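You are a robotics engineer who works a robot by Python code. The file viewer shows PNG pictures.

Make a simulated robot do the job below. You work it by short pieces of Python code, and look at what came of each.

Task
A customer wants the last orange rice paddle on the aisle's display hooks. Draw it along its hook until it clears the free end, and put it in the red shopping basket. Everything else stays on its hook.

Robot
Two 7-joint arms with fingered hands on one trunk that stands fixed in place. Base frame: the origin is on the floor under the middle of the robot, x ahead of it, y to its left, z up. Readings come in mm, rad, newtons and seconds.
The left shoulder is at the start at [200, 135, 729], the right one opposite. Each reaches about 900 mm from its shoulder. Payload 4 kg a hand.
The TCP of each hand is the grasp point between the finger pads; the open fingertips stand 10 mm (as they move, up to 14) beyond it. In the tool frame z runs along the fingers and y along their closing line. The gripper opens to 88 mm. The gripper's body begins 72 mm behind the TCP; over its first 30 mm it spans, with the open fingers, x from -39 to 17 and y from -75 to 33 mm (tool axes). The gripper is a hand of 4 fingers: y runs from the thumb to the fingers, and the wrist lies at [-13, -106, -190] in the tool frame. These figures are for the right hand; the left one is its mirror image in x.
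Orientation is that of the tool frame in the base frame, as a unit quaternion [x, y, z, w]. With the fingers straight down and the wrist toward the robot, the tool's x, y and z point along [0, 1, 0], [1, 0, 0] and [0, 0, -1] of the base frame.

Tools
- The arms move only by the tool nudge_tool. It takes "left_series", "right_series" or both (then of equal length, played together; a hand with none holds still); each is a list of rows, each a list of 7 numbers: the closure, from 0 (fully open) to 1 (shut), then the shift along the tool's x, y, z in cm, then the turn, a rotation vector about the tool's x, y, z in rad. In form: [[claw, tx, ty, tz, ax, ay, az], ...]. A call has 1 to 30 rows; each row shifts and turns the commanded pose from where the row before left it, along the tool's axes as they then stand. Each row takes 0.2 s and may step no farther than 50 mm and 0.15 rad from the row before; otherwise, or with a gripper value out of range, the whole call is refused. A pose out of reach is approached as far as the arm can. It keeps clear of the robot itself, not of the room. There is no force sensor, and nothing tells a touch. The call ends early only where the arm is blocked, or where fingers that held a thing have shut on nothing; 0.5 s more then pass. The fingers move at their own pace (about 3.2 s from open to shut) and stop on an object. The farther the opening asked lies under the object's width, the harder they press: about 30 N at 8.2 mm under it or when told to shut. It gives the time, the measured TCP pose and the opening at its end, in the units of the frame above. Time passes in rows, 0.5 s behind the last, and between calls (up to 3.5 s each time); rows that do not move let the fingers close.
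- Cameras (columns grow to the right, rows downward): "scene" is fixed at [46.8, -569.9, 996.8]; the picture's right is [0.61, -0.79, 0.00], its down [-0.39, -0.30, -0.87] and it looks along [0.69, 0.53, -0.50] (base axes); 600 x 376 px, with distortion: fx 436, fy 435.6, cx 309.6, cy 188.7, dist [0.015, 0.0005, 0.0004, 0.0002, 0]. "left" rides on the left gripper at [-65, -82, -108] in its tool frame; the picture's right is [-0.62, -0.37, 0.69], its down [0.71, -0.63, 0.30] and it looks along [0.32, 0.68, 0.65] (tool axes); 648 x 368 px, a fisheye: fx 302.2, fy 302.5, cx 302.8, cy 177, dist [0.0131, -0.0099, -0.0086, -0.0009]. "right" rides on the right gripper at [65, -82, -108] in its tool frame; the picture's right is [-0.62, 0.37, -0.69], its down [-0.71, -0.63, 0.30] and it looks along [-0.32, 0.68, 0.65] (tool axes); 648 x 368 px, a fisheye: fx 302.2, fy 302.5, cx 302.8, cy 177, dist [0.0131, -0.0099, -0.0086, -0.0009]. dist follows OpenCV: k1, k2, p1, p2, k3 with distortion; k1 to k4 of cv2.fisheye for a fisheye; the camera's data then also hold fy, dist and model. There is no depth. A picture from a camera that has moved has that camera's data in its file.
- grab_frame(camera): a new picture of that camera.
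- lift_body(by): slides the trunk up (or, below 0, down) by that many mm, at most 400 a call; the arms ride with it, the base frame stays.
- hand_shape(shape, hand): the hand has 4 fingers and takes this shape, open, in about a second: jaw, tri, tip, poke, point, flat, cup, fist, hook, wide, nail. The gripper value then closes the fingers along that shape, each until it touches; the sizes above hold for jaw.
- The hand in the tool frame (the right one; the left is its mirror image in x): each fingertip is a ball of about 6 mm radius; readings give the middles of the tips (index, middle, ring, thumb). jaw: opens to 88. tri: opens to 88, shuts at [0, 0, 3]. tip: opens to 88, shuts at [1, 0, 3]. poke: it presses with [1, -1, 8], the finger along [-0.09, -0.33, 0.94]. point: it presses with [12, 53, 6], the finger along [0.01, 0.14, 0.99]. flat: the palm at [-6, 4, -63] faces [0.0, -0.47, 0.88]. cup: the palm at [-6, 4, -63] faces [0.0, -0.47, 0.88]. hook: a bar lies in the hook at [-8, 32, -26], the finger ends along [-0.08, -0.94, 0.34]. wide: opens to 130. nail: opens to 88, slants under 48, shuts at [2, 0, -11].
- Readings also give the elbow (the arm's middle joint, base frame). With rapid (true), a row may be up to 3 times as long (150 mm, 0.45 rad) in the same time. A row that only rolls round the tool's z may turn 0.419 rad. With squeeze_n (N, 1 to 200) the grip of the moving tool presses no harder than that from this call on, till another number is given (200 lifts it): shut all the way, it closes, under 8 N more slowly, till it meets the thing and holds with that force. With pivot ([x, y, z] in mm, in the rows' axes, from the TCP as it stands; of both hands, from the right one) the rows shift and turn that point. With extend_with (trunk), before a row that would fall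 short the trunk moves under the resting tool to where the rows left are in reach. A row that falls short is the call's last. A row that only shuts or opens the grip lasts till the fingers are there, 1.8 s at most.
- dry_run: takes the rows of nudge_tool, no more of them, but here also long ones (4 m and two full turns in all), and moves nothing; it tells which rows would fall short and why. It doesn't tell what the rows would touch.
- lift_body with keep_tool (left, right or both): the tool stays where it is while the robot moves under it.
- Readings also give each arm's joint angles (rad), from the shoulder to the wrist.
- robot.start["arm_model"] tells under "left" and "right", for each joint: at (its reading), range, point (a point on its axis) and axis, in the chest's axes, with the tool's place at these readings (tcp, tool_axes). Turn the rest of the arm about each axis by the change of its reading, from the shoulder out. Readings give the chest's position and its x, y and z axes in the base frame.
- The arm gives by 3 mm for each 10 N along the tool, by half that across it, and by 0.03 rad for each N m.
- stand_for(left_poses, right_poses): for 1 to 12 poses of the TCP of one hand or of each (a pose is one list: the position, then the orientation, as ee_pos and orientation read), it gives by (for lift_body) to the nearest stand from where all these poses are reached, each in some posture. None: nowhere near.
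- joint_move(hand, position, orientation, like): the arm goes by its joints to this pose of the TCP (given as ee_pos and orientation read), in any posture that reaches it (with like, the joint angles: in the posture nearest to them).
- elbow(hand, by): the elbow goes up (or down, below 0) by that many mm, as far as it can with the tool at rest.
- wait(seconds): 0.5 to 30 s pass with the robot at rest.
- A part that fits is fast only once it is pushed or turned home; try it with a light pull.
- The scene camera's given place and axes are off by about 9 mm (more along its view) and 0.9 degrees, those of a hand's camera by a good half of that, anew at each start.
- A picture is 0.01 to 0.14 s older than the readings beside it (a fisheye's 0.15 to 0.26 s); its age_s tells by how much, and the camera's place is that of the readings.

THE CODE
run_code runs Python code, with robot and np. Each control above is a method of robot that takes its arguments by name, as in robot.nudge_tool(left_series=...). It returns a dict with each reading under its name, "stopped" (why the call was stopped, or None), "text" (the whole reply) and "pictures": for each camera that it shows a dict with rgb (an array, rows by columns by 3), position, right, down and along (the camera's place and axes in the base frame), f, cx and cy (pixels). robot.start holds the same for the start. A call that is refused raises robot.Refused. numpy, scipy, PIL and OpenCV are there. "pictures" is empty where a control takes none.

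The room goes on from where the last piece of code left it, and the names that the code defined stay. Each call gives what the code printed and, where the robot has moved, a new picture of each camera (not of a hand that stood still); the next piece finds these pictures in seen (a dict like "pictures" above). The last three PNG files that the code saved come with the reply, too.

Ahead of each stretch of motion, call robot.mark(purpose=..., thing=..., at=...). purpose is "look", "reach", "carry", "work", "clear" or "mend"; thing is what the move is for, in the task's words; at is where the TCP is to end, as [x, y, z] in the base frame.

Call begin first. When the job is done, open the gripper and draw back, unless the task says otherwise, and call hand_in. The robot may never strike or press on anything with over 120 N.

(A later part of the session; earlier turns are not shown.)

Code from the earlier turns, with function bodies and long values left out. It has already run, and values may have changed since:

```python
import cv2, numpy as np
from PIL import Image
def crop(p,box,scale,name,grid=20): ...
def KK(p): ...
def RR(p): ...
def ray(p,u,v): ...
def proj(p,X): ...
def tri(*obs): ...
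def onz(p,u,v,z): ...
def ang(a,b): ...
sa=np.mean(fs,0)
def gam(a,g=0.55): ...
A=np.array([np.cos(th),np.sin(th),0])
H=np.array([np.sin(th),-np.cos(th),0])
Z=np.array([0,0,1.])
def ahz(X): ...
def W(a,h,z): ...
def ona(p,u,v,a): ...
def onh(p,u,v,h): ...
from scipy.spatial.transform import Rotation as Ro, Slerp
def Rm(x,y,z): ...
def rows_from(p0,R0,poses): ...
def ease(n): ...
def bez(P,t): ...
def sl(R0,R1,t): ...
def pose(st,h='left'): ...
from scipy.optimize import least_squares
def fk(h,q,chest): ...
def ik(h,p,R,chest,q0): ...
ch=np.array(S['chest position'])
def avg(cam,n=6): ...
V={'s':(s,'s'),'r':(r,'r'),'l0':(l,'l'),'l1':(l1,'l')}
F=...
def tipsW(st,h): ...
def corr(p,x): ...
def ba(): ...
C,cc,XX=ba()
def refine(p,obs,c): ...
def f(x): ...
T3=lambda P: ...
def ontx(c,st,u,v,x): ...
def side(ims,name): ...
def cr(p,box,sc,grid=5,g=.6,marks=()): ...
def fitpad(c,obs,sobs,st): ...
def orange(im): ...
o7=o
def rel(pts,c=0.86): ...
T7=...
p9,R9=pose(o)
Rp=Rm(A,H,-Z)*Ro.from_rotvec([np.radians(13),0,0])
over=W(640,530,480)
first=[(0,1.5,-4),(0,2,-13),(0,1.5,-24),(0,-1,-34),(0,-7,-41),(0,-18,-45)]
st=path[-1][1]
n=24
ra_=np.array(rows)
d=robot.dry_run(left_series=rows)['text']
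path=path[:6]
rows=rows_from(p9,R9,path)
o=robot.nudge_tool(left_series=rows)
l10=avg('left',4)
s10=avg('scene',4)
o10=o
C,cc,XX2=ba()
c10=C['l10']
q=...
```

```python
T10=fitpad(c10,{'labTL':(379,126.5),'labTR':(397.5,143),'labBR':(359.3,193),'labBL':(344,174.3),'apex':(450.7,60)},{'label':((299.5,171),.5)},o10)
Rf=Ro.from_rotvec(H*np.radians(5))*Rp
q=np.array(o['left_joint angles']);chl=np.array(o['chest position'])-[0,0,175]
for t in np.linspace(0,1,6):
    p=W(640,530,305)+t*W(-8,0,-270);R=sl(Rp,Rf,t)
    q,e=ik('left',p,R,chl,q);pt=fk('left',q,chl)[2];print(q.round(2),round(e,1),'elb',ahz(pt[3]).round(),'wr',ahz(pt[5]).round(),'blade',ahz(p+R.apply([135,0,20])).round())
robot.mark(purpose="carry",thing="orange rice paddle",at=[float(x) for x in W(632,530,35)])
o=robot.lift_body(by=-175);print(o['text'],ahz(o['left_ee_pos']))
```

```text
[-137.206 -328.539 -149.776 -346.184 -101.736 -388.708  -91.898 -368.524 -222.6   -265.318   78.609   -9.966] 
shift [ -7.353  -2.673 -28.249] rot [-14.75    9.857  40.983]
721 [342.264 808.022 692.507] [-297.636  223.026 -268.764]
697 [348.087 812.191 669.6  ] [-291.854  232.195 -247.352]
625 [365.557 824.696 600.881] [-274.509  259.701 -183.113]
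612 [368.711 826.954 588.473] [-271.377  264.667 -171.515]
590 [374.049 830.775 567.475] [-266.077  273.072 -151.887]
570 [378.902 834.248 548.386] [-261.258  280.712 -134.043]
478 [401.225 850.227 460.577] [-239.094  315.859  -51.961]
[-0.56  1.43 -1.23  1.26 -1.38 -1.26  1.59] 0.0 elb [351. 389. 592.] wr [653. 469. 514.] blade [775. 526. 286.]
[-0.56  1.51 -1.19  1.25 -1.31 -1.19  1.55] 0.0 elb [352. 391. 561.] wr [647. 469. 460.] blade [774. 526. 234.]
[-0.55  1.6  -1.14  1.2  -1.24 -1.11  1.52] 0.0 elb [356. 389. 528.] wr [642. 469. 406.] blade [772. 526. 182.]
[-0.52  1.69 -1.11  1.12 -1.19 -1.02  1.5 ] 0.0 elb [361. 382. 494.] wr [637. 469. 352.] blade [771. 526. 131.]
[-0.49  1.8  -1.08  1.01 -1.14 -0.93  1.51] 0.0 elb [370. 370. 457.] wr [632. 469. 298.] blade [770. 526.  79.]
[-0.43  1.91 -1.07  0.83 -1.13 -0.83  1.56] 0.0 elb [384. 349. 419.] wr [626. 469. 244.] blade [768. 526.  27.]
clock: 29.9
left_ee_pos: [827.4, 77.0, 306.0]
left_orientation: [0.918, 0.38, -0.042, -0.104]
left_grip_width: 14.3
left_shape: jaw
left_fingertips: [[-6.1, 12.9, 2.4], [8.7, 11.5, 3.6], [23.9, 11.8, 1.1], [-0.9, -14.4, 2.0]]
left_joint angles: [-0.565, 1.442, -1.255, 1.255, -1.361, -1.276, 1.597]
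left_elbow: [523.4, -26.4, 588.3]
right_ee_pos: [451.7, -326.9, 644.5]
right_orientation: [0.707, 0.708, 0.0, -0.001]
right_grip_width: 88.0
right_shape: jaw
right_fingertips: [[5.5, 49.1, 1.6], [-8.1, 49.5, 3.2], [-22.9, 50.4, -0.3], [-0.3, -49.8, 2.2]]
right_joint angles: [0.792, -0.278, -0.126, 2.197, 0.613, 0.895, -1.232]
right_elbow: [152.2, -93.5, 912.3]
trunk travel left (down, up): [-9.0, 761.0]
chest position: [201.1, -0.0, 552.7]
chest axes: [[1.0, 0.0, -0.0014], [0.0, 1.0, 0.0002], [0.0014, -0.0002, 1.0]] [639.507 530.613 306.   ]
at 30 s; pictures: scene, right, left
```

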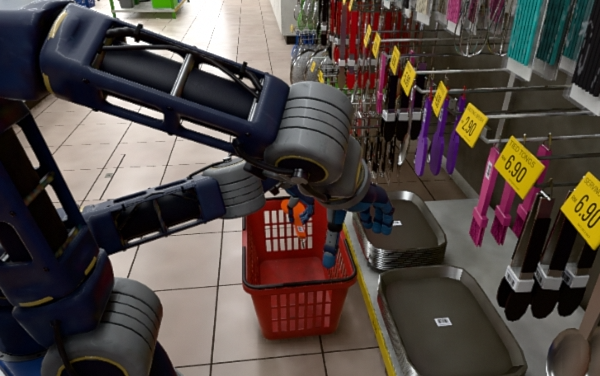

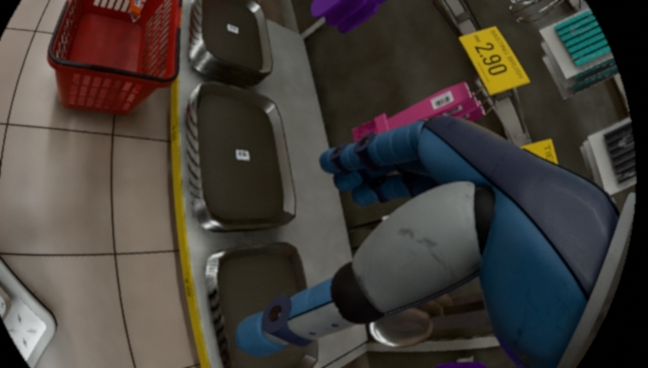

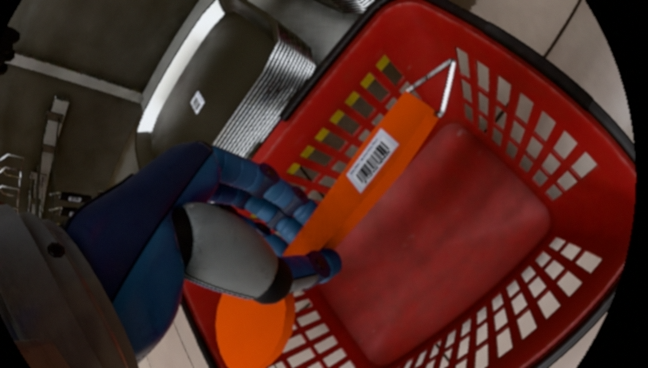

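```python
l11=avg('left',6);o11=o;c11=corr(l11,cc['l'])
def fit_inhand(c,obs,st):
    p,R=pose(st);p7,R7=pose(o7)
    loc=lambda P:R7.inv().apply(T7(P)-p7)
    def f(x): return np.r_[np.concatenate([proj(c,p+R.apply(Ro.from_rotvec(x[3:]).apply(loc(XX[k]))+x[:3]))[0]-uv for k,uv in obs.items()]),x[:3]*0.5]
    o_=least_squares(f,np.zeros(6));x=o_.x;print(o_.fun,x[:3],np.degrees(x[3:]))
    return {z:Ro.from_rotvec(x[3:]).apply(loc(W(351.5,812.5,z)))+x[:3] for z in (721,612,525,478)}
IH=fit_inhand(c10,{'labTL':(379,126.5),'labTR':(397.5,143),'labBR':(359.3,193),'labBL':(344,174.3),'apex':(450.7,60)},o10);print(IH)
def enh(a):
    g=a[...,1].astype(np.float32);d=g-cv2.GaussianBlur(g,(0,0),6);return np.repeat(np.clip(128+d*14,0,255)[...,None],3,2)
crop(enh(l10['rgb']),(340,130,560,345),5,'a.png',10);crop(enh(l11['rgb']),(310,110,570,368),4,'b.png',10)
p,R=pose(o);end=W(634,532,36)
path=[(0.86,p+(end-p)*t,sl(R,Rf,t)) for t in ease(14)]
rows=rows_from(p,R,path);print(robot.dry_run(left_series=rows)['text'])
print({z:ahz(end+Rf.apply(v)) for z,v in IH.items()})
```

```text
[ 0.42   0.582  0.418  0.115 -0.108 -0.028 -0.22   0.281 -0.435 -0.359 -1.466  1.728 -0.986] [-2.932  3.456 -1.972] [-0.574 -4.39  -3.112]
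{721: array([-112.025,    7.727,   -5.138]), 612: array([-3.564,  3.11 ,  4.652]), 525: array([83.006, -0.576, 12.466]), 478: array([129.774,  -2.567,  16.688])}
every row is in reach
left fingertips at the last pose, as now bent (base frame): [[831.0, 59.0, 28.0], [841.0, 71.0, 30.0], [851.0, 81.0, 33.0], [815.0, 81.0, 36.0]]
{721: array([522.116, 540.685,  29.492]), 612: array([630.906, 533.984,  30.477]), 525: array([717.738, 528.635,  31.263]), 478: array([764.647, 525.745,  31.688])}
at 30 s; pictures: scene, a.png, b.png
```

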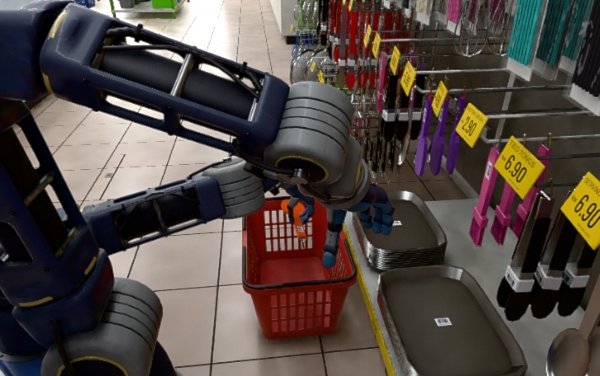

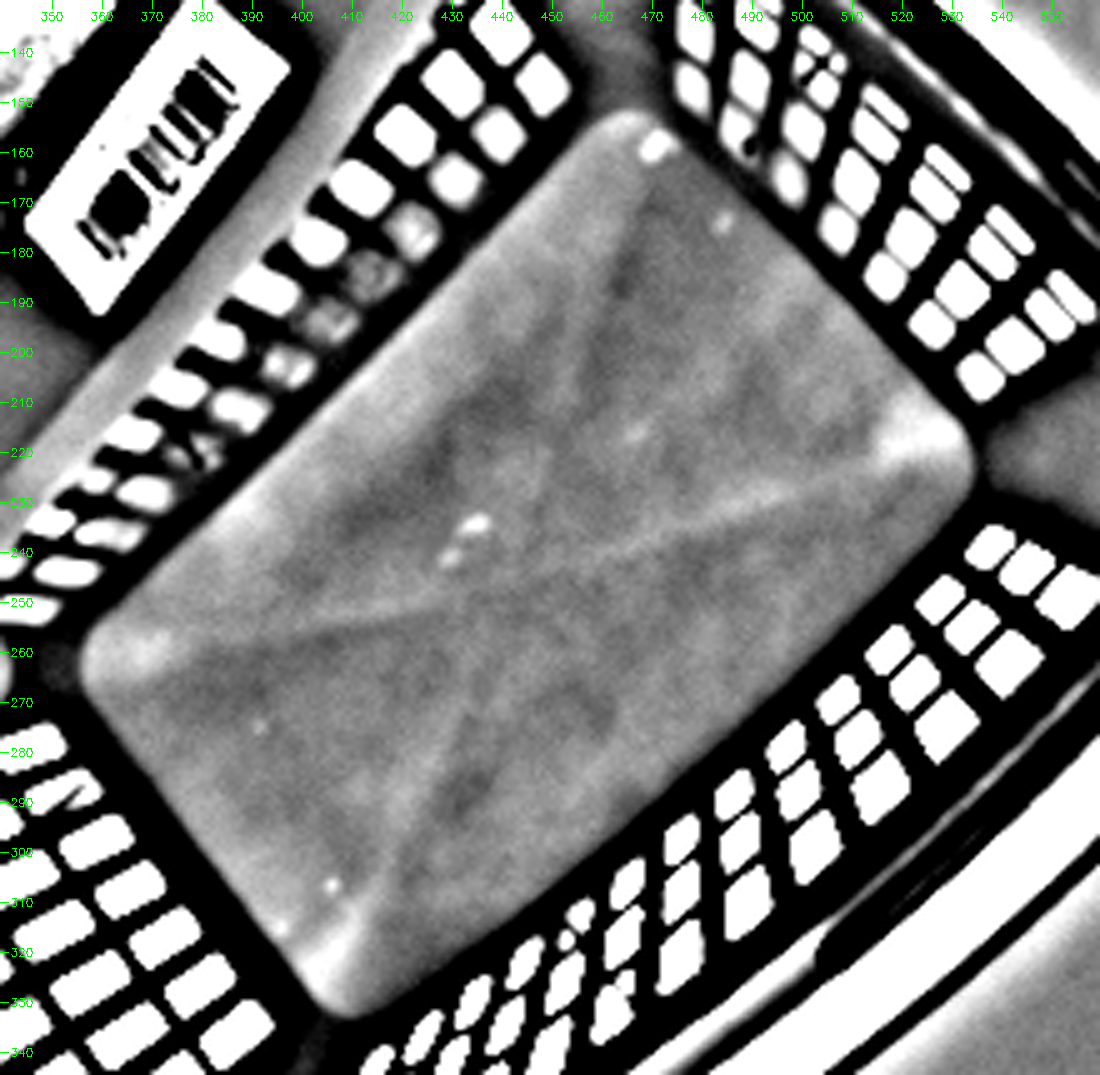

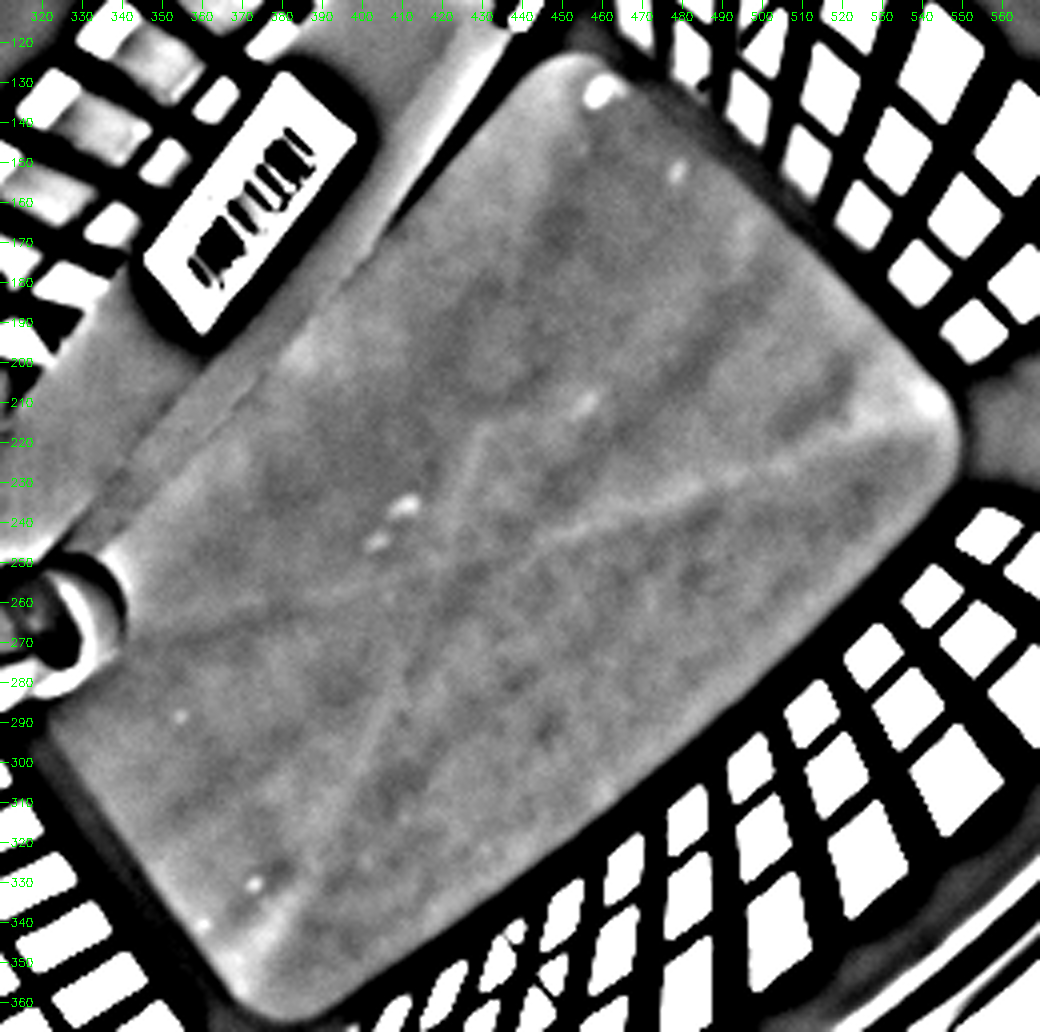

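```python
M=[((470.3,159),(459.3,132.5)),((484,174),(479,152.3)),((434.5,234.5),(410.5,235.7)),((429.7,241.5),(403.5,245)),((391.5,275),(354.5,288.6)),((406,306.6),(373,330.4)),((466.5,216.3),(456,210))]
for a,b in M: X,e=tri((c10,*a),(c11,*b));print(ahz(X),e)
def f(x):
    cb=corr(l11,cc['l']+np.r_[0,0,0,x[1:]])
    return np.r_[np.concatenate([(proj(cb,onz(c10,*a,x[0]))[0]-b)/.3 for a,b in M]),x[1:]/3]
print(least_squares(f,np.zeros(4)).x)
```

```text
[515.006 600.626  31.406] [0.2, 0.2]
[517.596 561.005  37.101] [0.2, 0.2]
[662.068 549.62   27.762] [1.3, 1.3]
[677.288 545.943  30.712] [1.5, 1.5]
[788.843 549.159   5.733] [1.1, 1.1]
[808.85  477.475  -1.433] [1.3, 1.3]
[592.629 529.626  45.528] [1.5, 1.5]
[ 7.204 -5.08   2.591  2.038]
at 30 s; pictures: none, as the robot has not moved
```

```python
p,R=pose(o);end=W(636,534,31)
path=[(0.86,p+(end-p)*t,sl(R,Rf,min(1,1.3*t))) for t in 1-(1-ease(16))**1.3]
rows=rows_from(p,R,path);d=robot.dry_run(left_series=rows)['text'];print(d)
if d.startswith('every row'):
    robot.mark(purpose="carry",thing="orange rice paddle",at=[float(x) for x in end])
    o=robot.nudge_tool(left_series=rows);print(o['text'],ahz(o['left_ee_pos']))
    l12=avg('left',4);s12=avg('scene',4);r12=avg('right',4);o12=o
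    crop(gam(l12['rgb'],.7),(0,0,648,368),2,'a.png',50)
    side([cr(s12['rgb'],(225,190,375,350),5,10,.7),cr(r12['rgb'],(35,0,195,160),5,10,.7)],'b.png')
    crop(enh(l12['rgb']),(200,0,648,368),3,'c.png',20)
```

```text
every row is in reach
left fingertips at the last pose, as now bent (base frame): [[833.0, 60.0, 23.0], [843.0, 71.0, 25.0], [854.0, 81.0, 28.0], [818.0, 81.0, 31.0]]
clock: 34.4
left_ee_pos: [829.0, 72.4, 30.6]
left_orientation: [0.915, 0.384, -0.004, -0.121]
left_grip_width: 13.9
left_shape: jaw
left_fingertips: [[-5.0, 13.0, 4.6], [8.7, 11.5, 3.6], [23.4, 10.7, 0.3], [0.3, -13.4, 2.4]]
left_joint angles: [-0.391, 1.925, -1.094, 0.737, -1.175, -0.815, 1.621]
left_elbow: [520.1, 39.5, 412.3]
right_ee_pos: [451.7, -326.9, 644.0]
right_orientation: [0.707, 0.708, 0.0, -0.001]
right_grip_width: 88.0
right_shape: jaw
right_fingertips: [[5.5, 49.1, 1.6], [-8.1, 49.5, 3.2], [-22.9, 50.4, -0.3], [-0.3, -49.8, 2.2]]
right_joint angles: [0.792, -0.278, -0.126, 2.196, 0.611, 0.897, -1.232]
right_elbow: [152.2, -93.5, 912.3]
left joints allow a turn about the tool's z of: [0.175, -0.698]
trunk travel left (down, up): [-9.0, 761.0]
chest position: [201.4, 0.3, 551.9]
chest axes: [[1.0, 0.0, -0.0014], [0.0, 1.0, 0.0002], [0.0014, -0.0002, 1.0]] [637.386 534.997  30.6  ]
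at 34 s; pictures: scene, left, t.png, b.png, c.png
```

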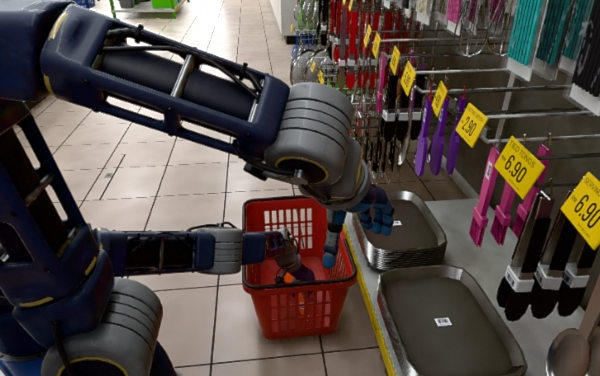

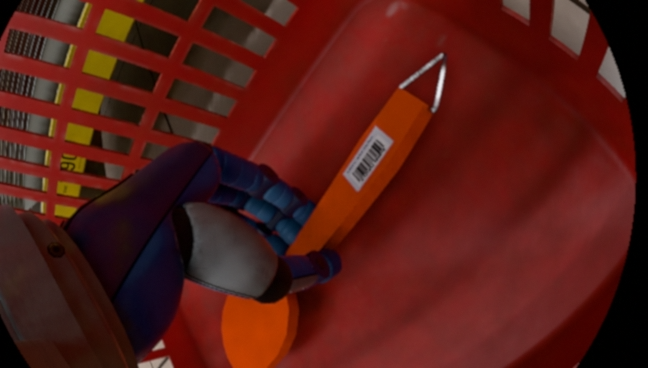

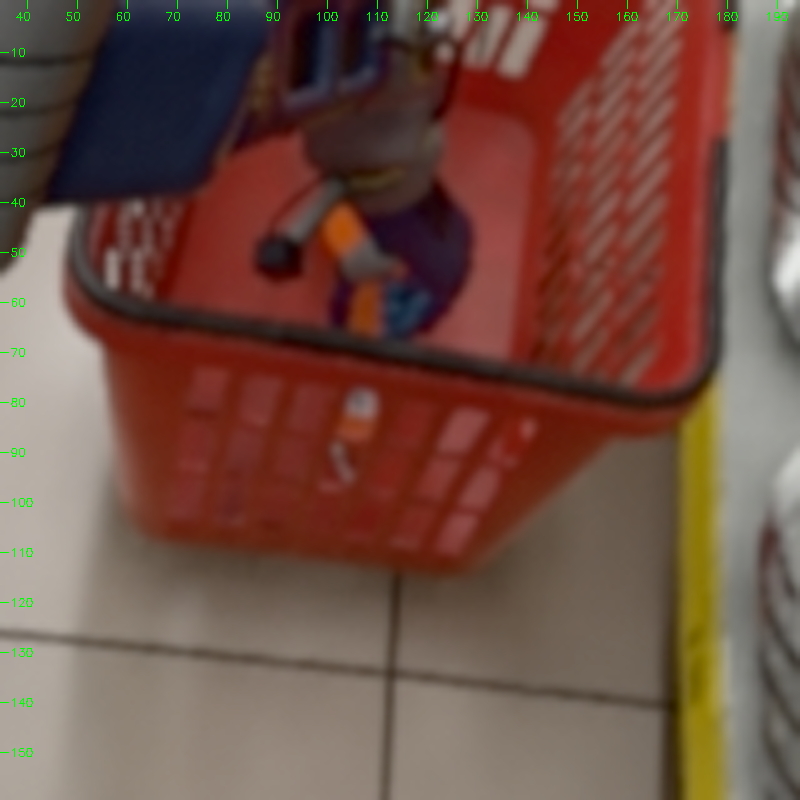

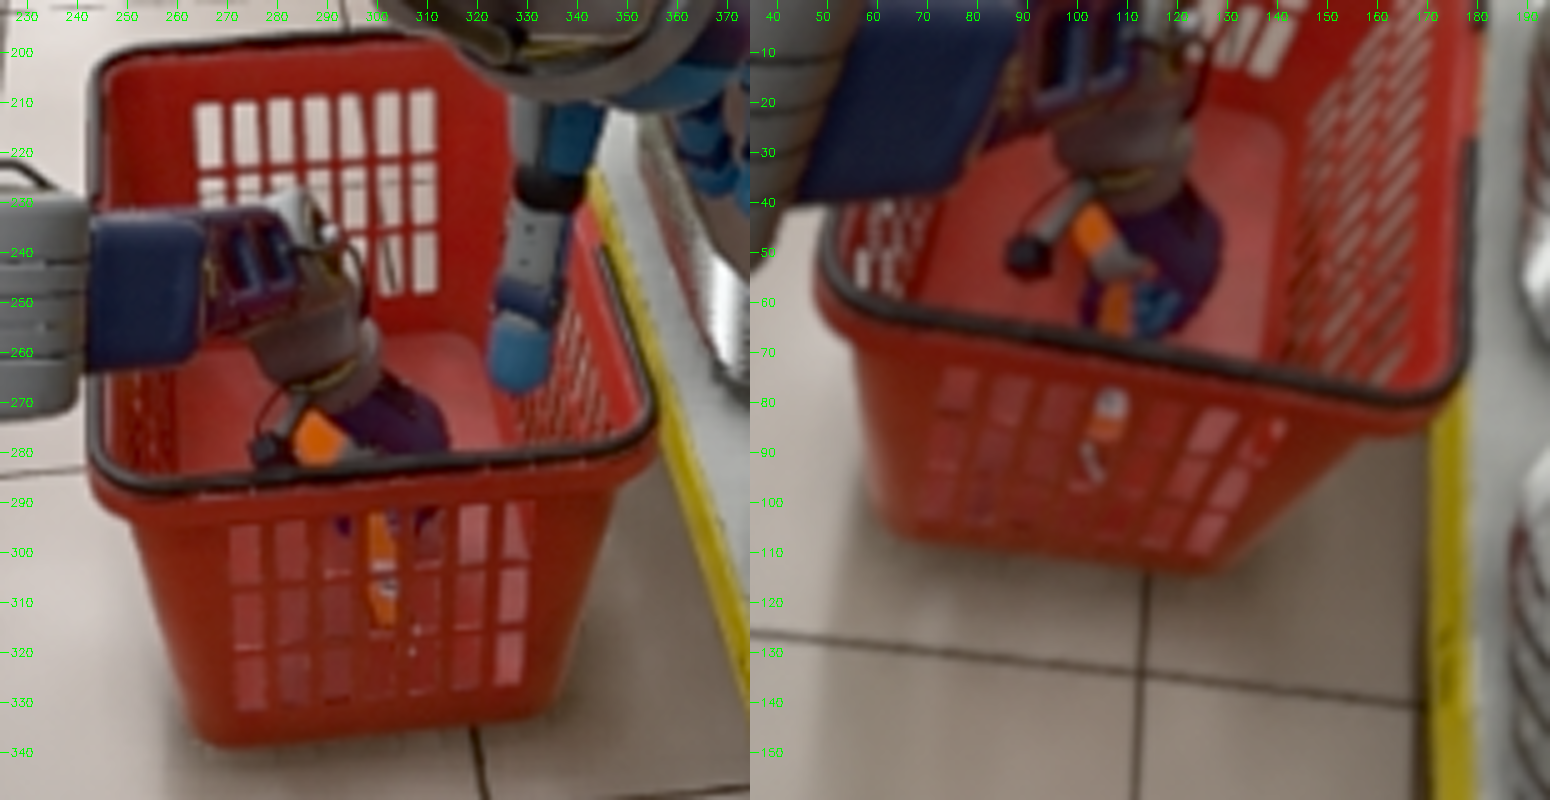

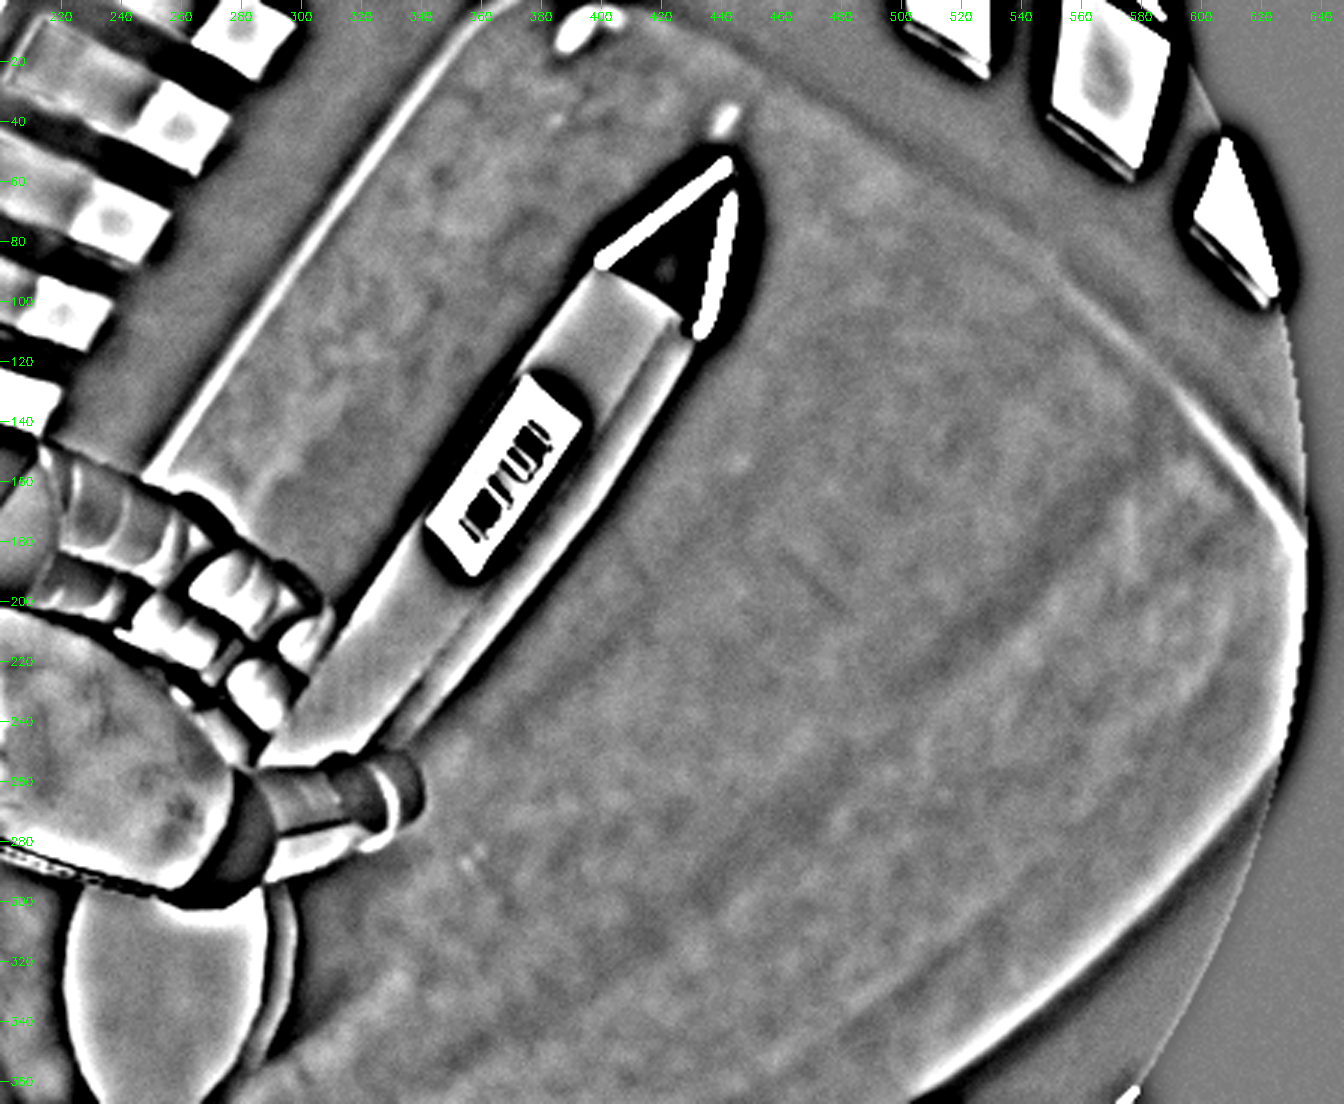

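```python
c12=corr(l12,cc['l'])
zs=[tri((c11,459.3,132.5),(c12,391.5,10)),tri((c11,479,152.3),(c12,441.5,39.5))];print([(ahz(x),e) for x,e in zs])
zf=np.mean([x[2] for x,e in zs]);p,R=pose(o)
dz=float(np.clip(zf+22-p[2],-6,0));print('dz',dz)
low=p+[0,0,dz];up=W(630,520,350)
path=[(0.86,low,R)] if dz<-2 else []
path+=[(0.62,low,R)]+[(max(0,0.62-0.06*(i+1)),low+(up-low)*t,R) for i,t in enumerate(ease(14))]
rows=rows_from(p,R,path);d=robot.dry_run(left_series=rows)['text'];print(d)
if d.startswith('every row'):
    robot.mark(purpose="clear",thing="orange rice paddle",at=[float(x) for x in up])
    o=robot.nudge_tool(left_series=rows);print(o['stopped'],o['left_grip_width'],ahz(o['left_ee_pos']))
    l13=avg('left',3);s13=avg('scene',4)
    crop(gam(l13['rgb'],.7),(0,0,648,368),2,'a.png',50)
    Image.fromarray(np.hstack([cv2.resize(x[30:376,220:600].astype(np.uint8),None,fx=2.2,fy=2.2,interpolation=cv2.INTER_CUBIC) for x in (sa,s13['rgb'])])).save('b.png')
```

```text
[(array([511.624, 610.123,   0.776]), [0.5, 0.5]), (array([512.952, 568.577,   0.836]), [0.1, 0.1])]
dz -6.0
every row is in reach
left fingertips at the last pose, as now bent (base frame): [[818.0, 66.0, 342.0], [827.0, 76.0, 344.0], [837.0, 86.0, 349.0], [803.0, 87.0, 350.0]]
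None 85.8 [629.749 520.289 349.3  ]
at 39 s; pictures: scene, left, a.png, b.png
```

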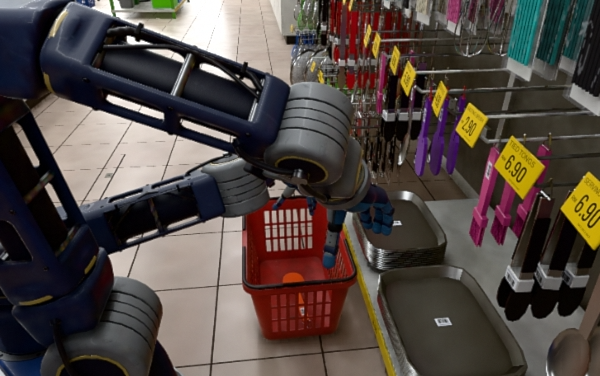

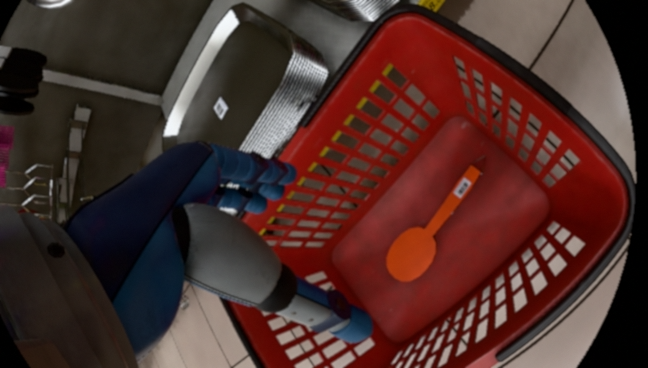

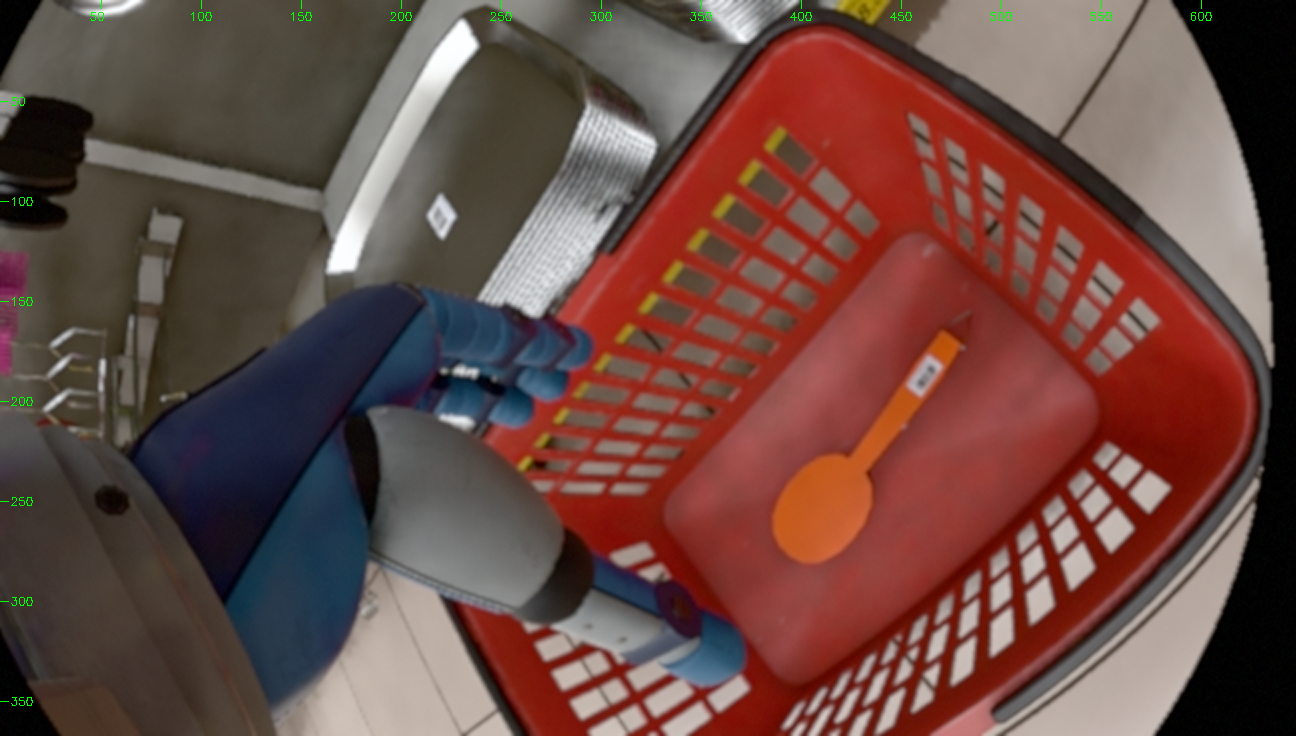

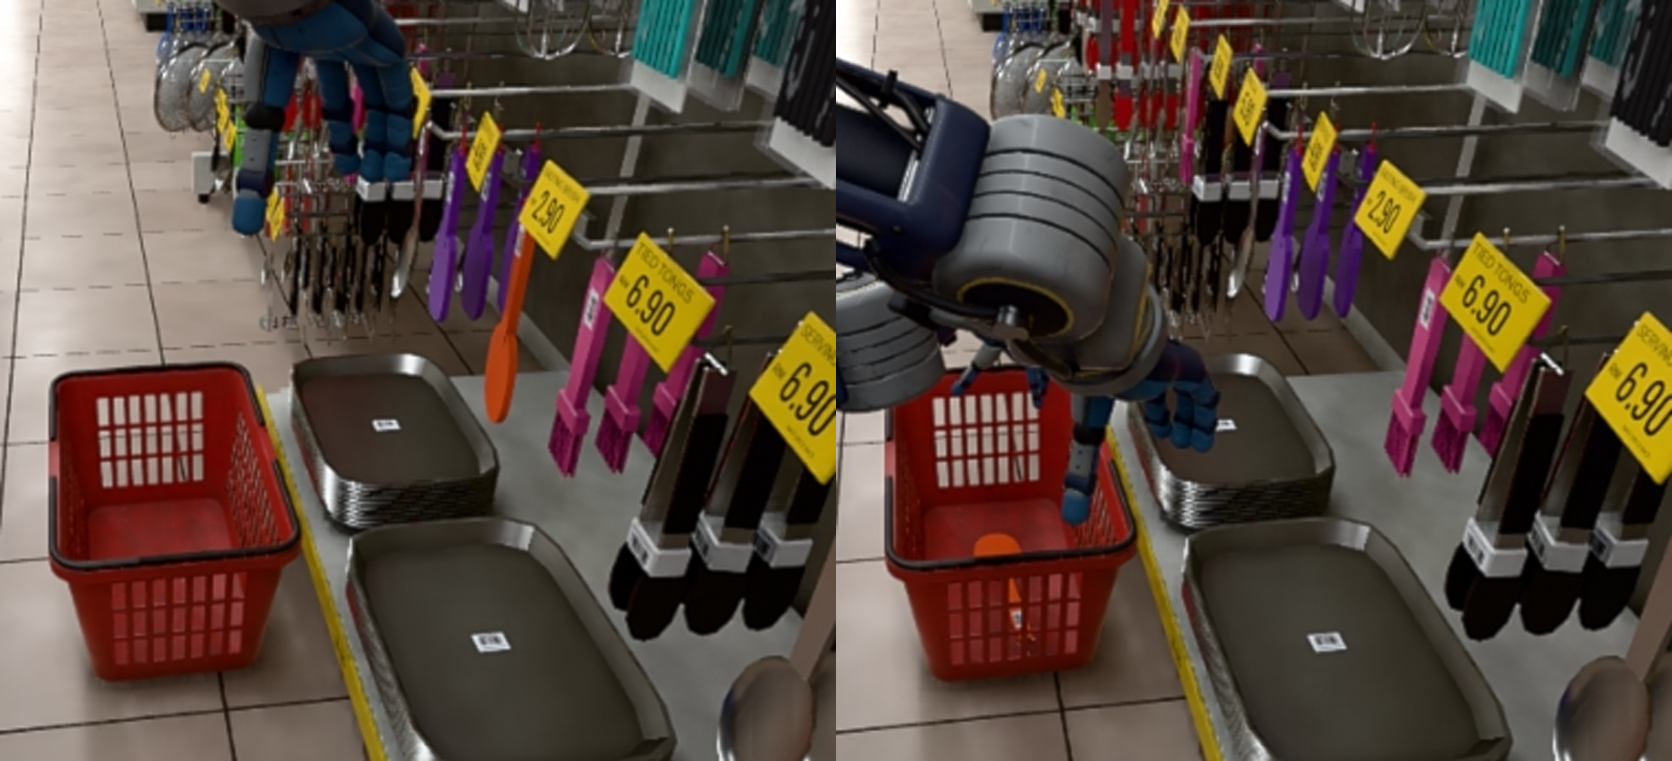

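Request:
hand_in()

```text
Handed in.
```

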